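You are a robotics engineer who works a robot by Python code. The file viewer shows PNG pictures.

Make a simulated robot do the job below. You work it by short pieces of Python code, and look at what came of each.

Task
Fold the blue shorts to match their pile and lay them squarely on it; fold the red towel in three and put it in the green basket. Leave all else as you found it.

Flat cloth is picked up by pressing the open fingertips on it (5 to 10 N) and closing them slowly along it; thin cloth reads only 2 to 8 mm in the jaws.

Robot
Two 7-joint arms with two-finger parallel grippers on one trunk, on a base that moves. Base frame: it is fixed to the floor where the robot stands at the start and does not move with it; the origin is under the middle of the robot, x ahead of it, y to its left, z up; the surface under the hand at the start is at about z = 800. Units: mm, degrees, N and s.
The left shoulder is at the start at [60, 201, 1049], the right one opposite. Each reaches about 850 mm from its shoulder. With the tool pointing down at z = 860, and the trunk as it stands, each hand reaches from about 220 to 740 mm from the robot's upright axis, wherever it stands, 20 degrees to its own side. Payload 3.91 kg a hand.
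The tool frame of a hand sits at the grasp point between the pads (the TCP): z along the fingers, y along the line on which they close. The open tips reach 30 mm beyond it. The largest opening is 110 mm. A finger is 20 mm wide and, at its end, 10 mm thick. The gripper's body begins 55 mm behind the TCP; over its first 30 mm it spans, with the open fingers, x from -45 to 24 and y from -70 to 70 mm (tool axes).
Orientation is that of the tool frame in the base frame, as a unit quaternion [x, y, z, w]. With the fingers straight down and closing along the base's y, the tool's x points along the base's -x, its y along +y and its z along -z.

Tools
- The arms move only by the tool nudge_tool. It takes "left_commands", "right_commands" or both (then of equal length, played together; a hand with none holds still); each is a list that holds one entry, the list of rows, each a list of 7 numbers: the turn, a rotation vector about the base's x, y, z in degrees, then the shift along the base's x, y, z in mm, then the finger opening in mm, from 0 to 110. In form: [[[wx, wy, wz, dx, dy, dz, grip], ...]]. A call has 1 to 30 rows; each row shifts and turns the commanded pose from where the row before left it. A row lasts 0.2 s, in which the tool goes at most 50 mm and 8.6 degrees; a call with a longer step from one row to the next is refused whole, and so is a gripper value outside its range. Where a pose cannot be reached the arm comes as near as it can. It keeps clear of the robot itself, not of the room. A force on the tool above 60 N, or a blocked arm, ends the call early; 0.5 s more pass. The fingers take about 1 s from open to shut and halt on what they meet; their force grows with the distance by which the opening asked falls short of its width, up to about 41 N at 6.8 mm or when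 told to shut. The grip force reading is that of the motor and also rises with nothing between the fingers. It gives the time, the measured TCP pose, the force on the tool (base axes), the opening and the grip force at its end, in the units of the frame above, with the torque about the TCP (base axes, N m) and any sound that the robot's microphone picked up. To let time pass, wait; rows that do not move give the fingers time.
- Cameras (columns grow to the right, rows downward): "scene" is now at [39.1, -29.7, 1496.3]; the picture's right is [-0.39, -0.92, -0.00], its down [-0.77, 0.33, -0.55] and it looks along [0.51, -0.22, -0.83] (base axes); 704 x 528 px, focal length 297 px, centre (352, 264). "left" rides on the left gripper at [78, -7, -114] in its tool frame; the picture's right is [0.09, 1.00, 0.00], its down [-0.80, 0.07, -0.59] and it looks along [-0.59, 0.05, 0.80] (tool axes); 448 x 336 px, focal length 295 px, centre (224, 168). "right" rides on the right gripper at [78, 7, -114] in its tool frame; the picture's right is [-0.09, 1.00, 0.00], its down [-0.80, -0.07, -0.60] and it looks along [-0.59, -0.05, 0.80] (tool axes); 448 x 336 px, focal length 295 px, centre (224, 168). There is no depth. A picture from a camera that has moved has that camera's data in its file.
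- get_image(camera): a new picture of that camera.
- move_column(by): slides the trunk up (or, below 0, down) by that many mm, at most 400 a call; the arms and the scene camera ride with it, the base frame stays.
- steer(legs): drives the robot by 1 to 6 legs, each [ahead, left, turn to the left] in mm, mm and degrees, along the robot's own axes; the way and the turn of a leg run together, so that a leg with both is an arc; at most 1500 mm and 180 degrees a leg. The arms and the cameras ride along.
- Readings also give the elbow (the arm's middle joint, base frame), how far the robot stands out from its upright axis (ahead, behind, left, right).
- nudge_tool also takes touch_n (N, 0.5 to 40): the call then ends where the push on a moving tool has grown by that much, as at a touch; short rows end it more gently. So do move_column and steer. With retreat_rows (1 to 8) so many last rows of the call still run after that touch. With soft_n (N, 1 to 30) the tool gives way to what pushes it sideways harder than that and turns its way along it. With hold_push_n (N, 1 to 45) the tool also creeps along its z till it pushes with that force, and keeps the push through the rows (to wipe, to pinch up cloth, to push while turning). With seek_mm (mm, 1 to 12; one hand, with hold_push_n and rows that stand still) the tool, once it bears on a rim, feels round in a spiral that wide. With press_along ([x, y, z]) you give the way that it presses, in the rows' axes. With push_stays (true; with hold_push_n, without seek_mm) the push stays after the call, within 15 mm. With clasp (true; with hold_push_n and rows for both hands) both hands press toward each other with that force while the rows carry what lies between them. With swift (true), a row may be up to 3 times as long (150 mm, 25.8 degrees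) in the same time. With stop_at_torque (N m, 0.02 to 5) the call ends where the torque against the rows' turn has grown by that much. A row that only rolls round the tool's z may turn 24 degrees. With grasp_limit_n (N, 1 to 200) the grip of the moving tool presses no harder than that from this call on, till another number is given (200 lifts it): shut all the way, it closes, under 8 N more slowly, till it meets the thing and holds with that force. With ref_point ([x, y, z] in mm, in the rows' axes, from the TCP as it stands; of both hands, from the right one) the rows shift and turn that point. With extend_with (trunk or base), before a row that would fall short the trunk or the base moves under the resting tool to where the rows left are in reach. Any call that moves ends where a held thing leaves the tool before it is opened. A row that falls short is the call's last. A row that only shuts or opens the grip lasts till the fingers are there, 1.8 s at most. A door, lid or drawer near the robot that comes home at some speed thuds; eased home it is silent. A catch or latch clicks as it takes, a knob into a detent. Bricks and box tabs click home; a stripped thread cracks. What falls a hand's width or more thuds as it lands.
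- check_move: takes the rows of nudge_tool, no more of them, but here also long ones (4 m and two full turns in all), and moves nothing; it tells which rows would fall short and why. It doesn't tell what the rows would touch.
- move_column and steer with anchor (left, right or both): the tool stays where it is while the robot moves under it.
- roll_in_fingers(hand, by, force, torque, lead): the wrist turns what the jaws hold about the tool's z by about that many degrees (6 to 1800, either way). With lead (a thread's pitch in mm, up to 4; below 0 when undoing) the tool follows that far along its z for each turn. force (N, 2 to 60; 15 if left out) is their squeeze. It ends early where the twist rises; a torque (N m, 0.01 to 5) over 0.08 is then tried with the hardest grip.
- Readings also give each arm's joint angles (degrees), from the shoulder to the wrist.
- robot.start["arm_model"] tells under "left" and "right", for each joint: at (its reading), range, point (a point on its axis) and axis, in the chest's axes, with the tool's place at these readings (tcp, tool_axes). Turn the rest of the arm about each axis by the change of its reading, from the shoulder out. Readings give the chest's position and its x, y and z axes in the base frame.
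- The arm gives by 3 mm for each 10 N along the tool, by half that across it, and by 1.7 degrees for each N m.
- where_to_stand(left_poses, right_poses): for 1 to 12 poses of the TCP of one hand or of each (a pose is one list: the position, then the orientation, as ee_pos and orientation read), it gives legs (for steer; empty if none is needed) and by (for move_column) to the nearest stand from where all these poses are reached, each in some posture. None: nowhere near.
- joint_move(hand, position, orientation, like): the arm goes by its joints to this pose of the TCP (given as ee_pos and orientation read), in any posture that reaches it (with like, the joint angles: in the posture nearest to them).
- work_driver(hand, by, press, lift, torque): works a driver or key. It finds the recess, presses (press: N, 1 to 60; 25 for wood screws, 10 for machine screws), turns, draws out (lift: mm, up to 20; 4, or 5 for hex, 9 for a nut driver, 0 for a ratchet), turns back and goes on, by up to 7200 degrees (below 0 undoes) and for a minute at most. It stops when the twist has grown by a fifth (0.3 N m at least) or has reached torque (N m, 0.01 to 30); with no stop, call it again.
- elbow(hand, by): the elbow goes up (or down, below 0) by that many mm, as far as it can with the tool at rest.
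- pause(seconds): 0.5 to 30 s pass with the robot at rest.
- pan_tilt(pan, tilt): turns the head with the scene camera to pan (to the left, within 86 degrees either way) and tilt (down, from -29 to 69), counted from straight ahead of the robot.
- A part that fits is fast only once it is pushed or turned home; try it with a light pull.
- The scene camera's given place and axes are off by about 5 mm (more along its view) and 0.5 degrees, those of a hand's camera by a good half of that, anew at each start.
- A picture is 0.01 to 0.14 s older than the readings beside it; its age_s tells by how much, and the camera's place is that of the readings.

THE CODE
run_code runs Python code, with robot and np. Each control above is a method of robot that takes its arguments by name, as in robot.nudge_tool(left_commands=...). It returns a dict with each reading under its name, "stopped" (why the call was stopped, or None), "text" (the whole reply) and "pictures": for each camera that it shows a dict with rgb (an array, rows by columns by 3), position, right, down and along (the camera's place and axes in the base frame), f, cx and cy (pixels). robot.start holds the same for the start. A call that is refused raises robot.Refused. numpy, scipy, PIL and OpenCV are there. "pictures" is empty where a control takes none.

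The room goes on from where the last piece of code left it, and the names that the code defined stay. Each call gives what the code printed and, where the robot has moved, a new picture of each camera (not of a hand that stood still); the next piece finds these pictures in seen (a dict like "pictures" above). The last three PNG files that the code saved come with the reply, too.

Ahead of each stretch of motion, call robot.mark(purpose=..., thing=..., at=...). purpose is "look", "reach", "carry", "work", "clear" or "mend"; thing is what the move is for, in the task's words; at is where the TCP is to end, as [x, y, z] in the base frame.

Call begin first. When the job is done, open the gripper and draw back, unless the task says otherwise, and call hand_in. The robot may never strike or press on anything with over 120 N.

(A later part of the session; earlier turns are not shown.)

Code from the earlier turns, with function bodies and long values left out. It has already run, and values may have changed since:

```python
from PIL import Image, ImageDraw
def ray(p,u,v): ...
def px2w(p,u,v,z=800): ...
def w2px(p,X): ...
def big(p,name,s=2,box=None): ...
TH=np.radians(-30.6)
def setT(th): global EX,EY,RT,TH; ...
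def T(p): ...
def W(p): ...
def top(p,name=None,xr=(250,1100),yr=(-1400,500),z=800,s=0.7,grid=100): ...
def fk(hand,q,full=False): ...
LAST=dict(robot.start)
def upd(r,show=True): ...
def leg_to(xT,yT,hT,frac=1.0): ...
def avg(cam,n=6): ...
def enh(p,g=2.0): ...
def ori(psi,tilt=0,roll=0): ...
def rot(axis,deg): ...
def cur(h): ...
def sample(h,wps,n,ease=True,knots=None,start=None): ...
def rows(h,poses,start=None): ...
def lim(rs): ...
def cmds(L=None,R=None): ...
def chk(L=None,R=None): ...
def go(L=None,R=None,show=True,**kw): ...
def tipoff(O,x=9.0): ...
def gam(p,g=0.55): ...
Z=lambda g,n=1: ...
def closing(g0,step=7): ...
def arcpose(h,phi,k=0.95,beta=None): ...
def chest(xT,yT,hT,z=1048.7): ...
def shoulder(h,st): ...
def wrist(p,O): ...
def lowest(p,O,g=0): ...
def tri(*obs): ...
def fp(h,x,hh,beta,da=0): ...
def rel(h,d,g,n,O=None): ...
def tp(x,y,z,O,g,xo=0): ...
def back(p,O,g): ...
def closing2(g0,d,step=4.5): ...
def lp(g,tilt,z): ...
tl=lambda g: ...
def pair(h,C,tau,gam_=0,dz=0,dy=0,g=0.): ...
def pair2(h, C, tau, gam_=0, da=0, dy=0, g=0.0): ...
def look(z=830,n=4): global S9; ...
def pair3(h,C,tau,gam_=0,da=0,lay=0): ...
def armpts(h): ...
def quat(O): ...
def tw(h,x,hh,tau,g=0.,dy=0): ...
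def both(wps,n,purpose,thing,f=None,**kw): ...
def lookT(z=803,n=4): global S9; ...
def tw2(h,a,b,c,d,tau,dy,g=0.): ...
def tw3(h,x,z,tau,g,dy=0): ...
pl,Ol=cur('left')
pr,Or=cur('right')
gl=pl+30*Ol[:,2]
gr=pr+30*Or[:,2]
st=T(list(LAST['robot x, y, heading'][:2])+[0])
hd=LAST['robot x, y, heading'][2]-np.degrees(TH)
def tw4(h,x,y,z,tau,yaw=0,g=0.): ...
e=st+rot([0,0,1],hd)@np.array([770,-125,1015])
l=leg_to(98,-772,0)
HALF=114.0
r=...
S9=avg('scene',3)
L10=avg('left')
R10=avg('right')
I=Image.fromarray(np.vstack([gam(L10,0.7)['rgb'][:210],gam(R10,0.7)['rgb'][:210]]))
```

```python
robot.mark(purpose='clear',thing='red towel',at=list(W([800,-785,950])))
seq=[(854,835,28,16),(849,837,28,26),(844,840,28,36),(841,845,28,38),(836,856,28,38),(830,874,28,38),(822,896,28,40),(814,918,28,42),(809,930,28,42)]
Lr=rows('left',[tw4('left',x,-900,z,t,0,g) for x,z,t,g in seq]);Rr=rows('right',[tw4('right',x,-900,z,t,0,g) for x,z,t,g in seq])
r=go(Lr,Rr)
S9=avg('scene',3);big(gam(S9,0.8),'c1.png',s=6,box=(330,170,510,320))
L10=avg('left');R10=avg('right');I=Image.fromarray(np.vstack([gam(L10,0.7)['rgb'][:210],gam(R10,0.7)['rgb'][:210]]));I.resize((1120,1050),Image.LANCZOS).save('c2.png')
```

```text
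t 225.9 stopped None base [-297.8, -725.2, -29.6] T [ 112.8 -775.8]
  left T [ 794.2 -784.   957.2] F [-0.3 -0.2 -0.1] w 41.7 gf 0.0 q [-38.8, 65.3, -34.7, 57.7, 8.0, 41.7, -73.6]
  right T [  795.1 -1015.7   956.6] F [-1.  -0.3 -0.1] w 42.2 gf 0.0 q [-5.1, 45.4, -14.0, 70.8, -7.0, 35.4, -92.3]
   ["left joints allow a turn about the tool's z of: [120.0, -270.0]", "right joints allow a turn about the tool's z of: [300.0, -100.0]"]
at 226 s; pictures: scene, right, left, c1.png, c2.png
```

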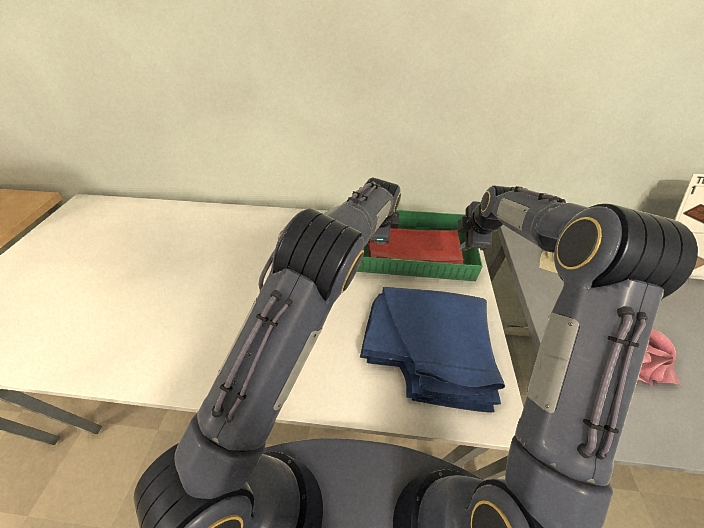

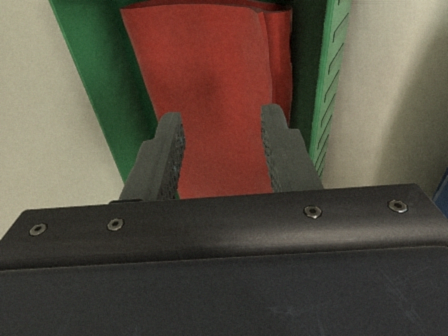

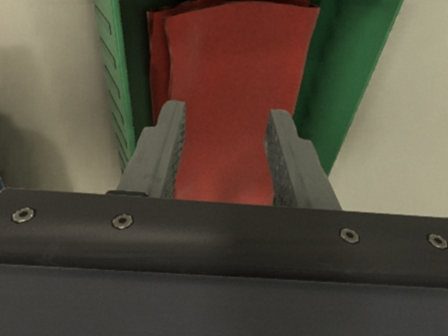

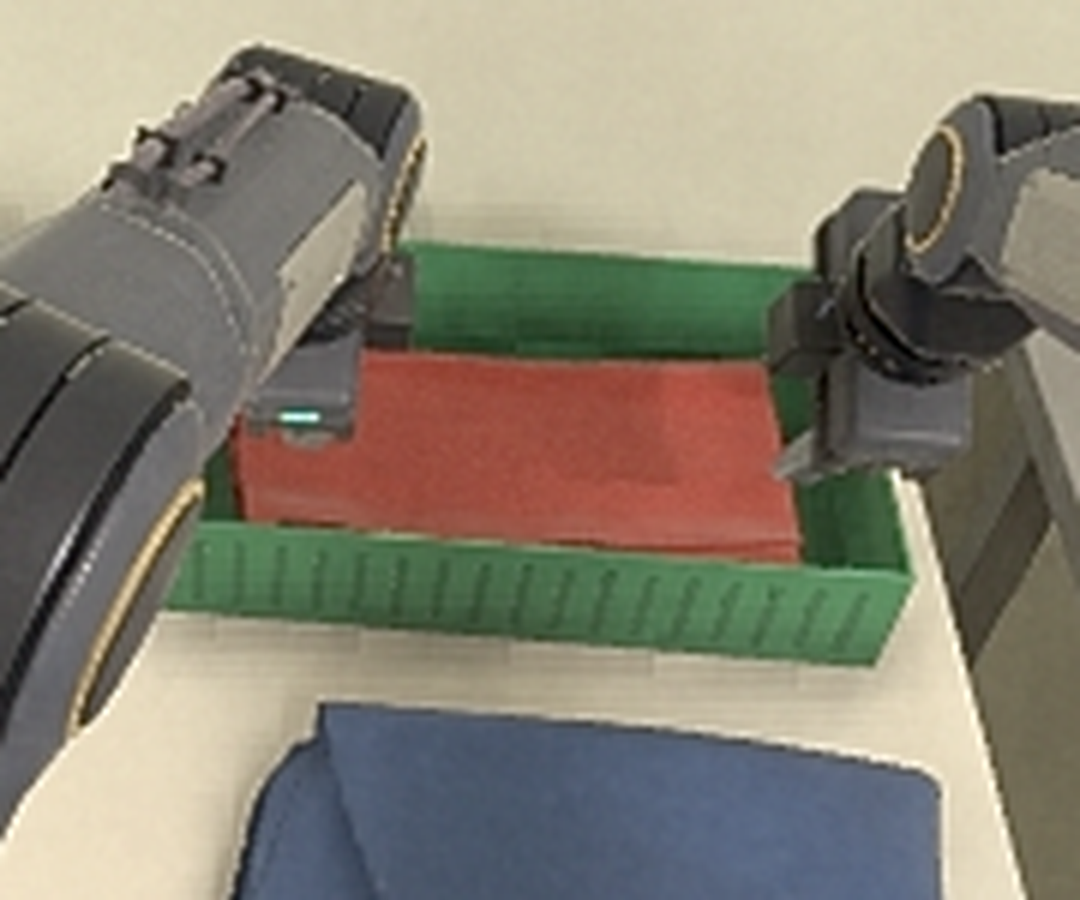

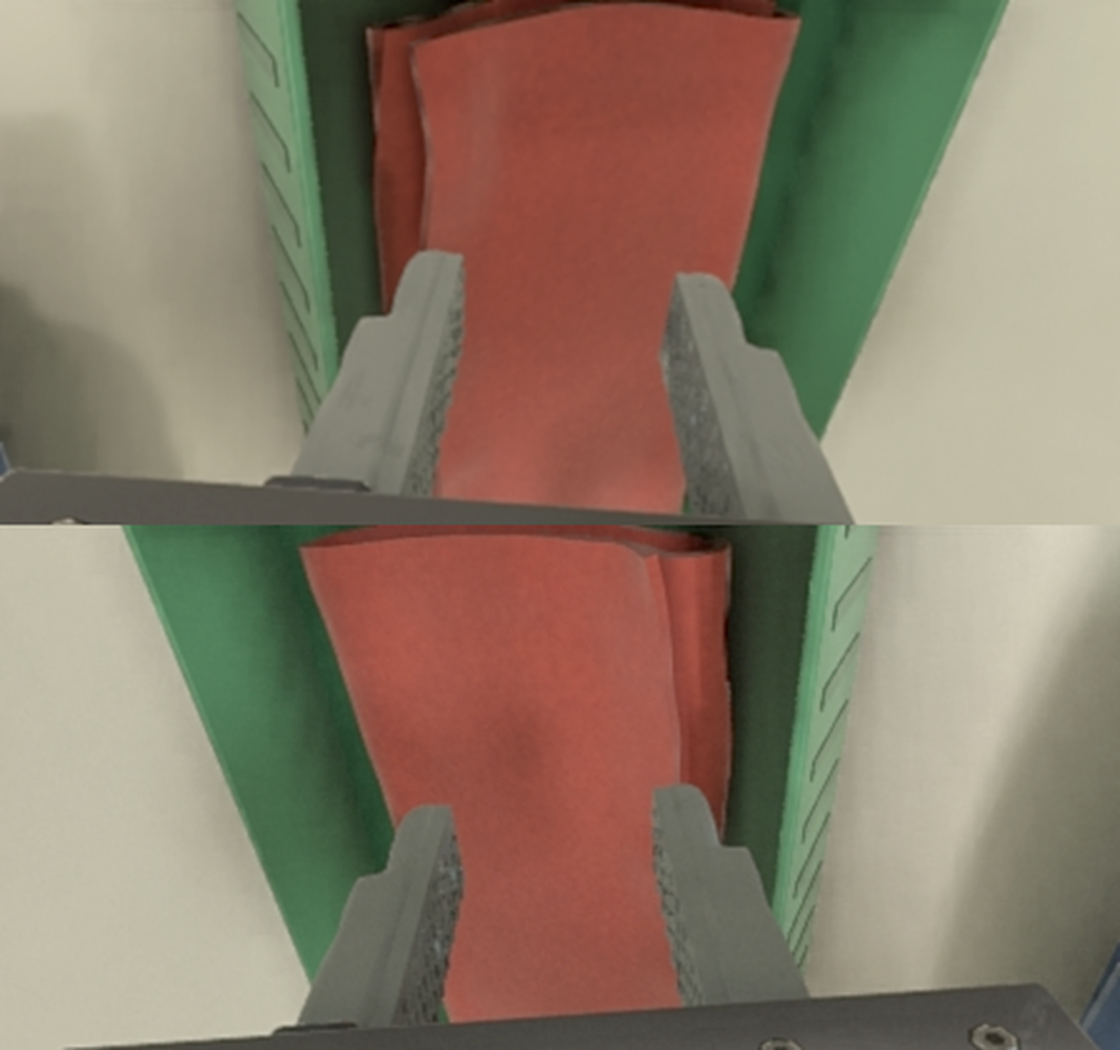

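```python
n=12
Lp=sample('left',[(np.array([540,-600,985.]),ori(-90,12),110)],n);Rp=sample('right',[(np.array([540,-1130,985.]),ori(90,8),110)],n)
Lr=rows('left',Lp);Rr=rows('right',Rp);print(lim(Lr),lim(Rr))
t=robot.check_move(**cmds(Lr,Rr))['text'];print(t)
if 'every row' in t:
    robot.mark(purpose='clear',thing='red towel',at=list(W(Lp[-1][0])))
    r=go(Lr,Rr)
    SF=avg('scene',8);big(gam(SF,0.7),'c1.png',s=5,box=(320,195,530,425))
    L10=avg('left');R10=avg('right');I=Image.fromarray(np.vstack([gam(L10,0.55)['rgb'][:210],gam(R10,0.55)['rgb'][:210]]));I.resize((1120,1050),Image.LANCZOS).save('c2.png')
    top(gam(SF,0.6),'t1.png',xr=(330,1060),yr=(-1150,-680),z=830,s=1.5,grid=50)
```

```text
(np.float64(33.5), np.float64(3.1)) (np.float64(29.9), np.float64(3.0))
every row is in reach
t 229.4 stopped None base [-297.8, -725.2, -29.6] T [ 112.8 -775.8]
  left T [ 541.2 -600.   985.5] F [-0.6  0.   0.3] w 108.1 gf 0.1 q [-33.5, 24.0, -34.8, 105.4, 6.7, 54.6, -94.0]
  right T [  540.4 -1129.9   985.3] F [-0.1 -0.3 -0.6] w 108.1 gf 0.0 q [7.7, 17.0, -14.9, 97.6, -7.9, 61.4, -107.4]
   ["left joints allow a turn about the tool's z of: [90.0, -310.0]", "right joints allow a turn about the tool's z of: [340.0, -70.0]"]
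at 229 s; pictures: scene, right, left, c1.png, c2.png, t1.png
```

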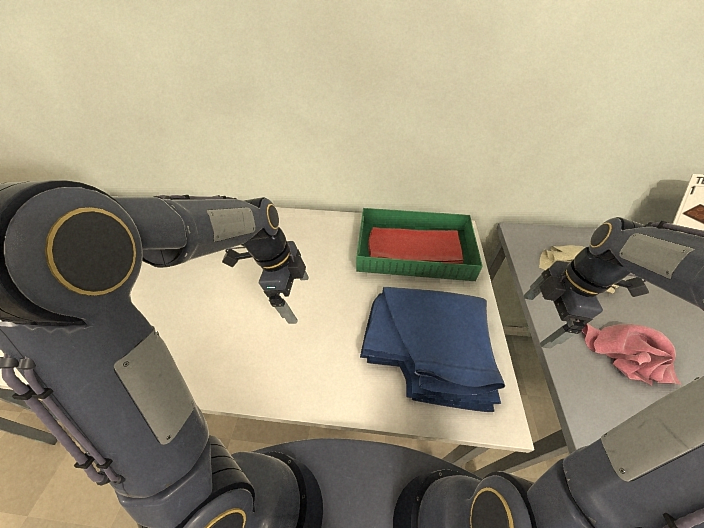

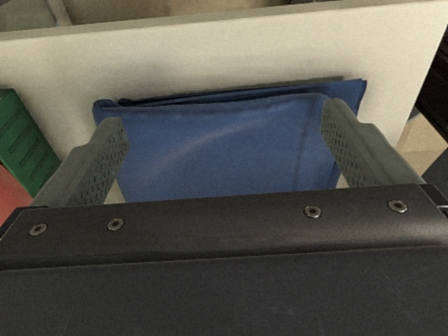

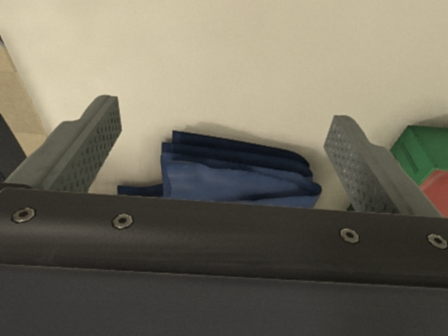

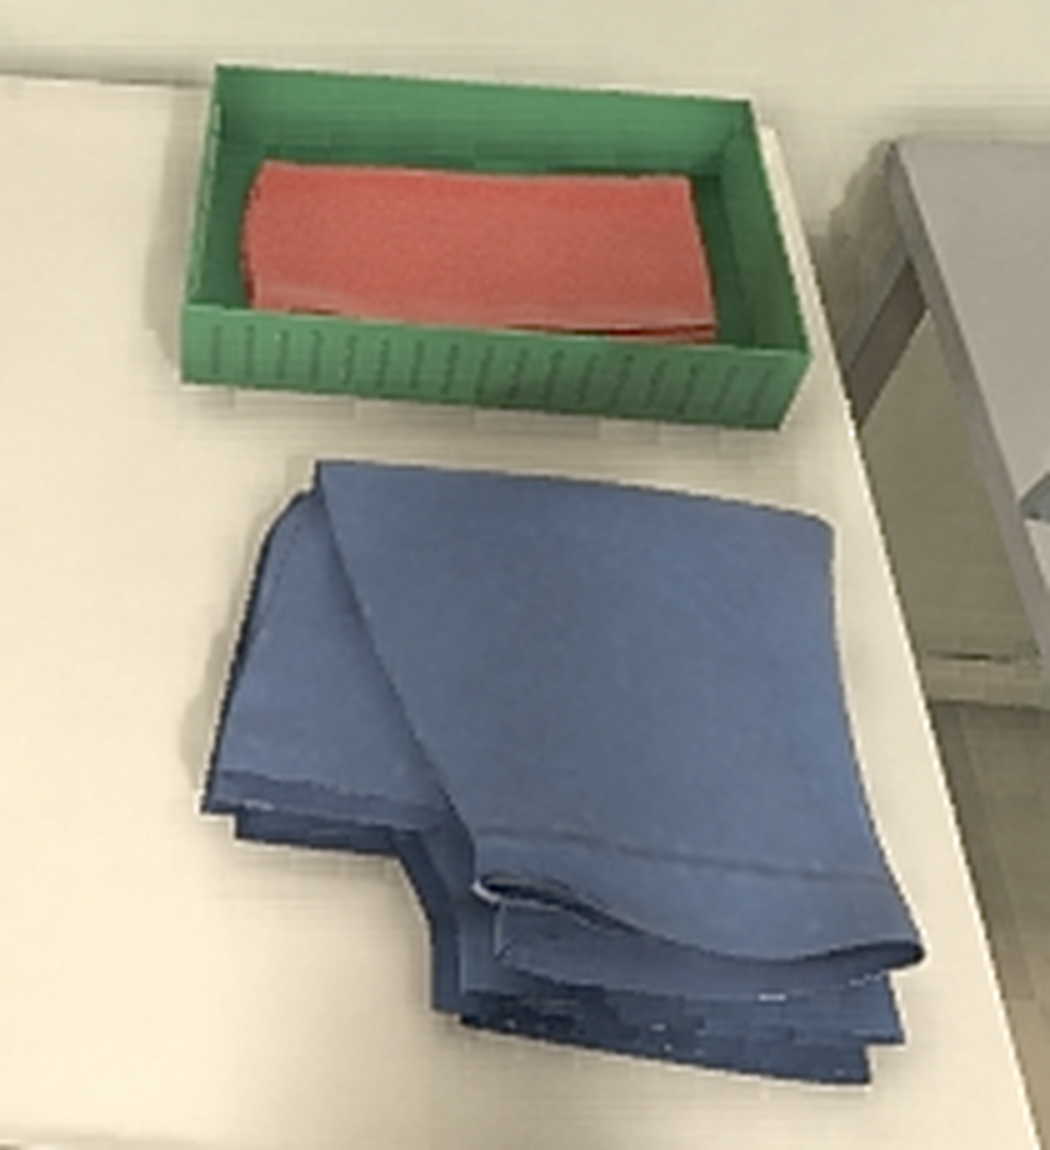

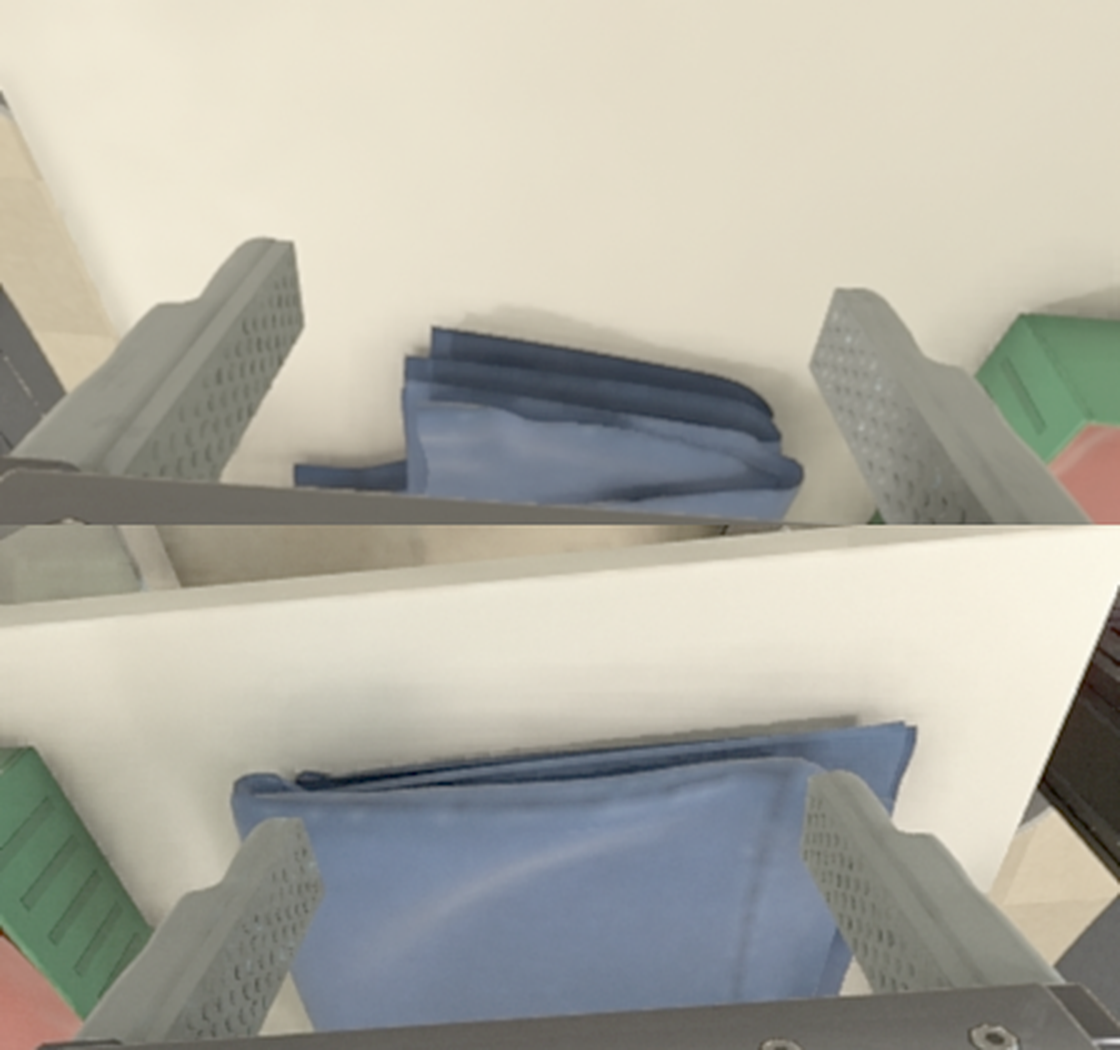

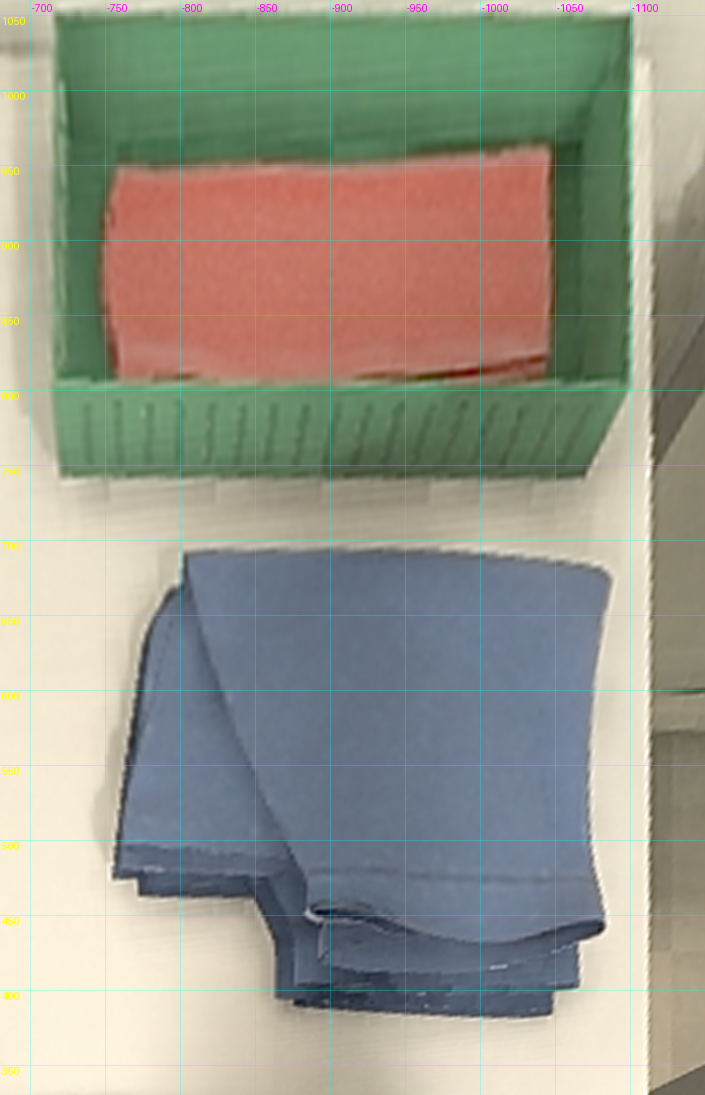

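Request:
hand_in()

```text
Handed in.
```

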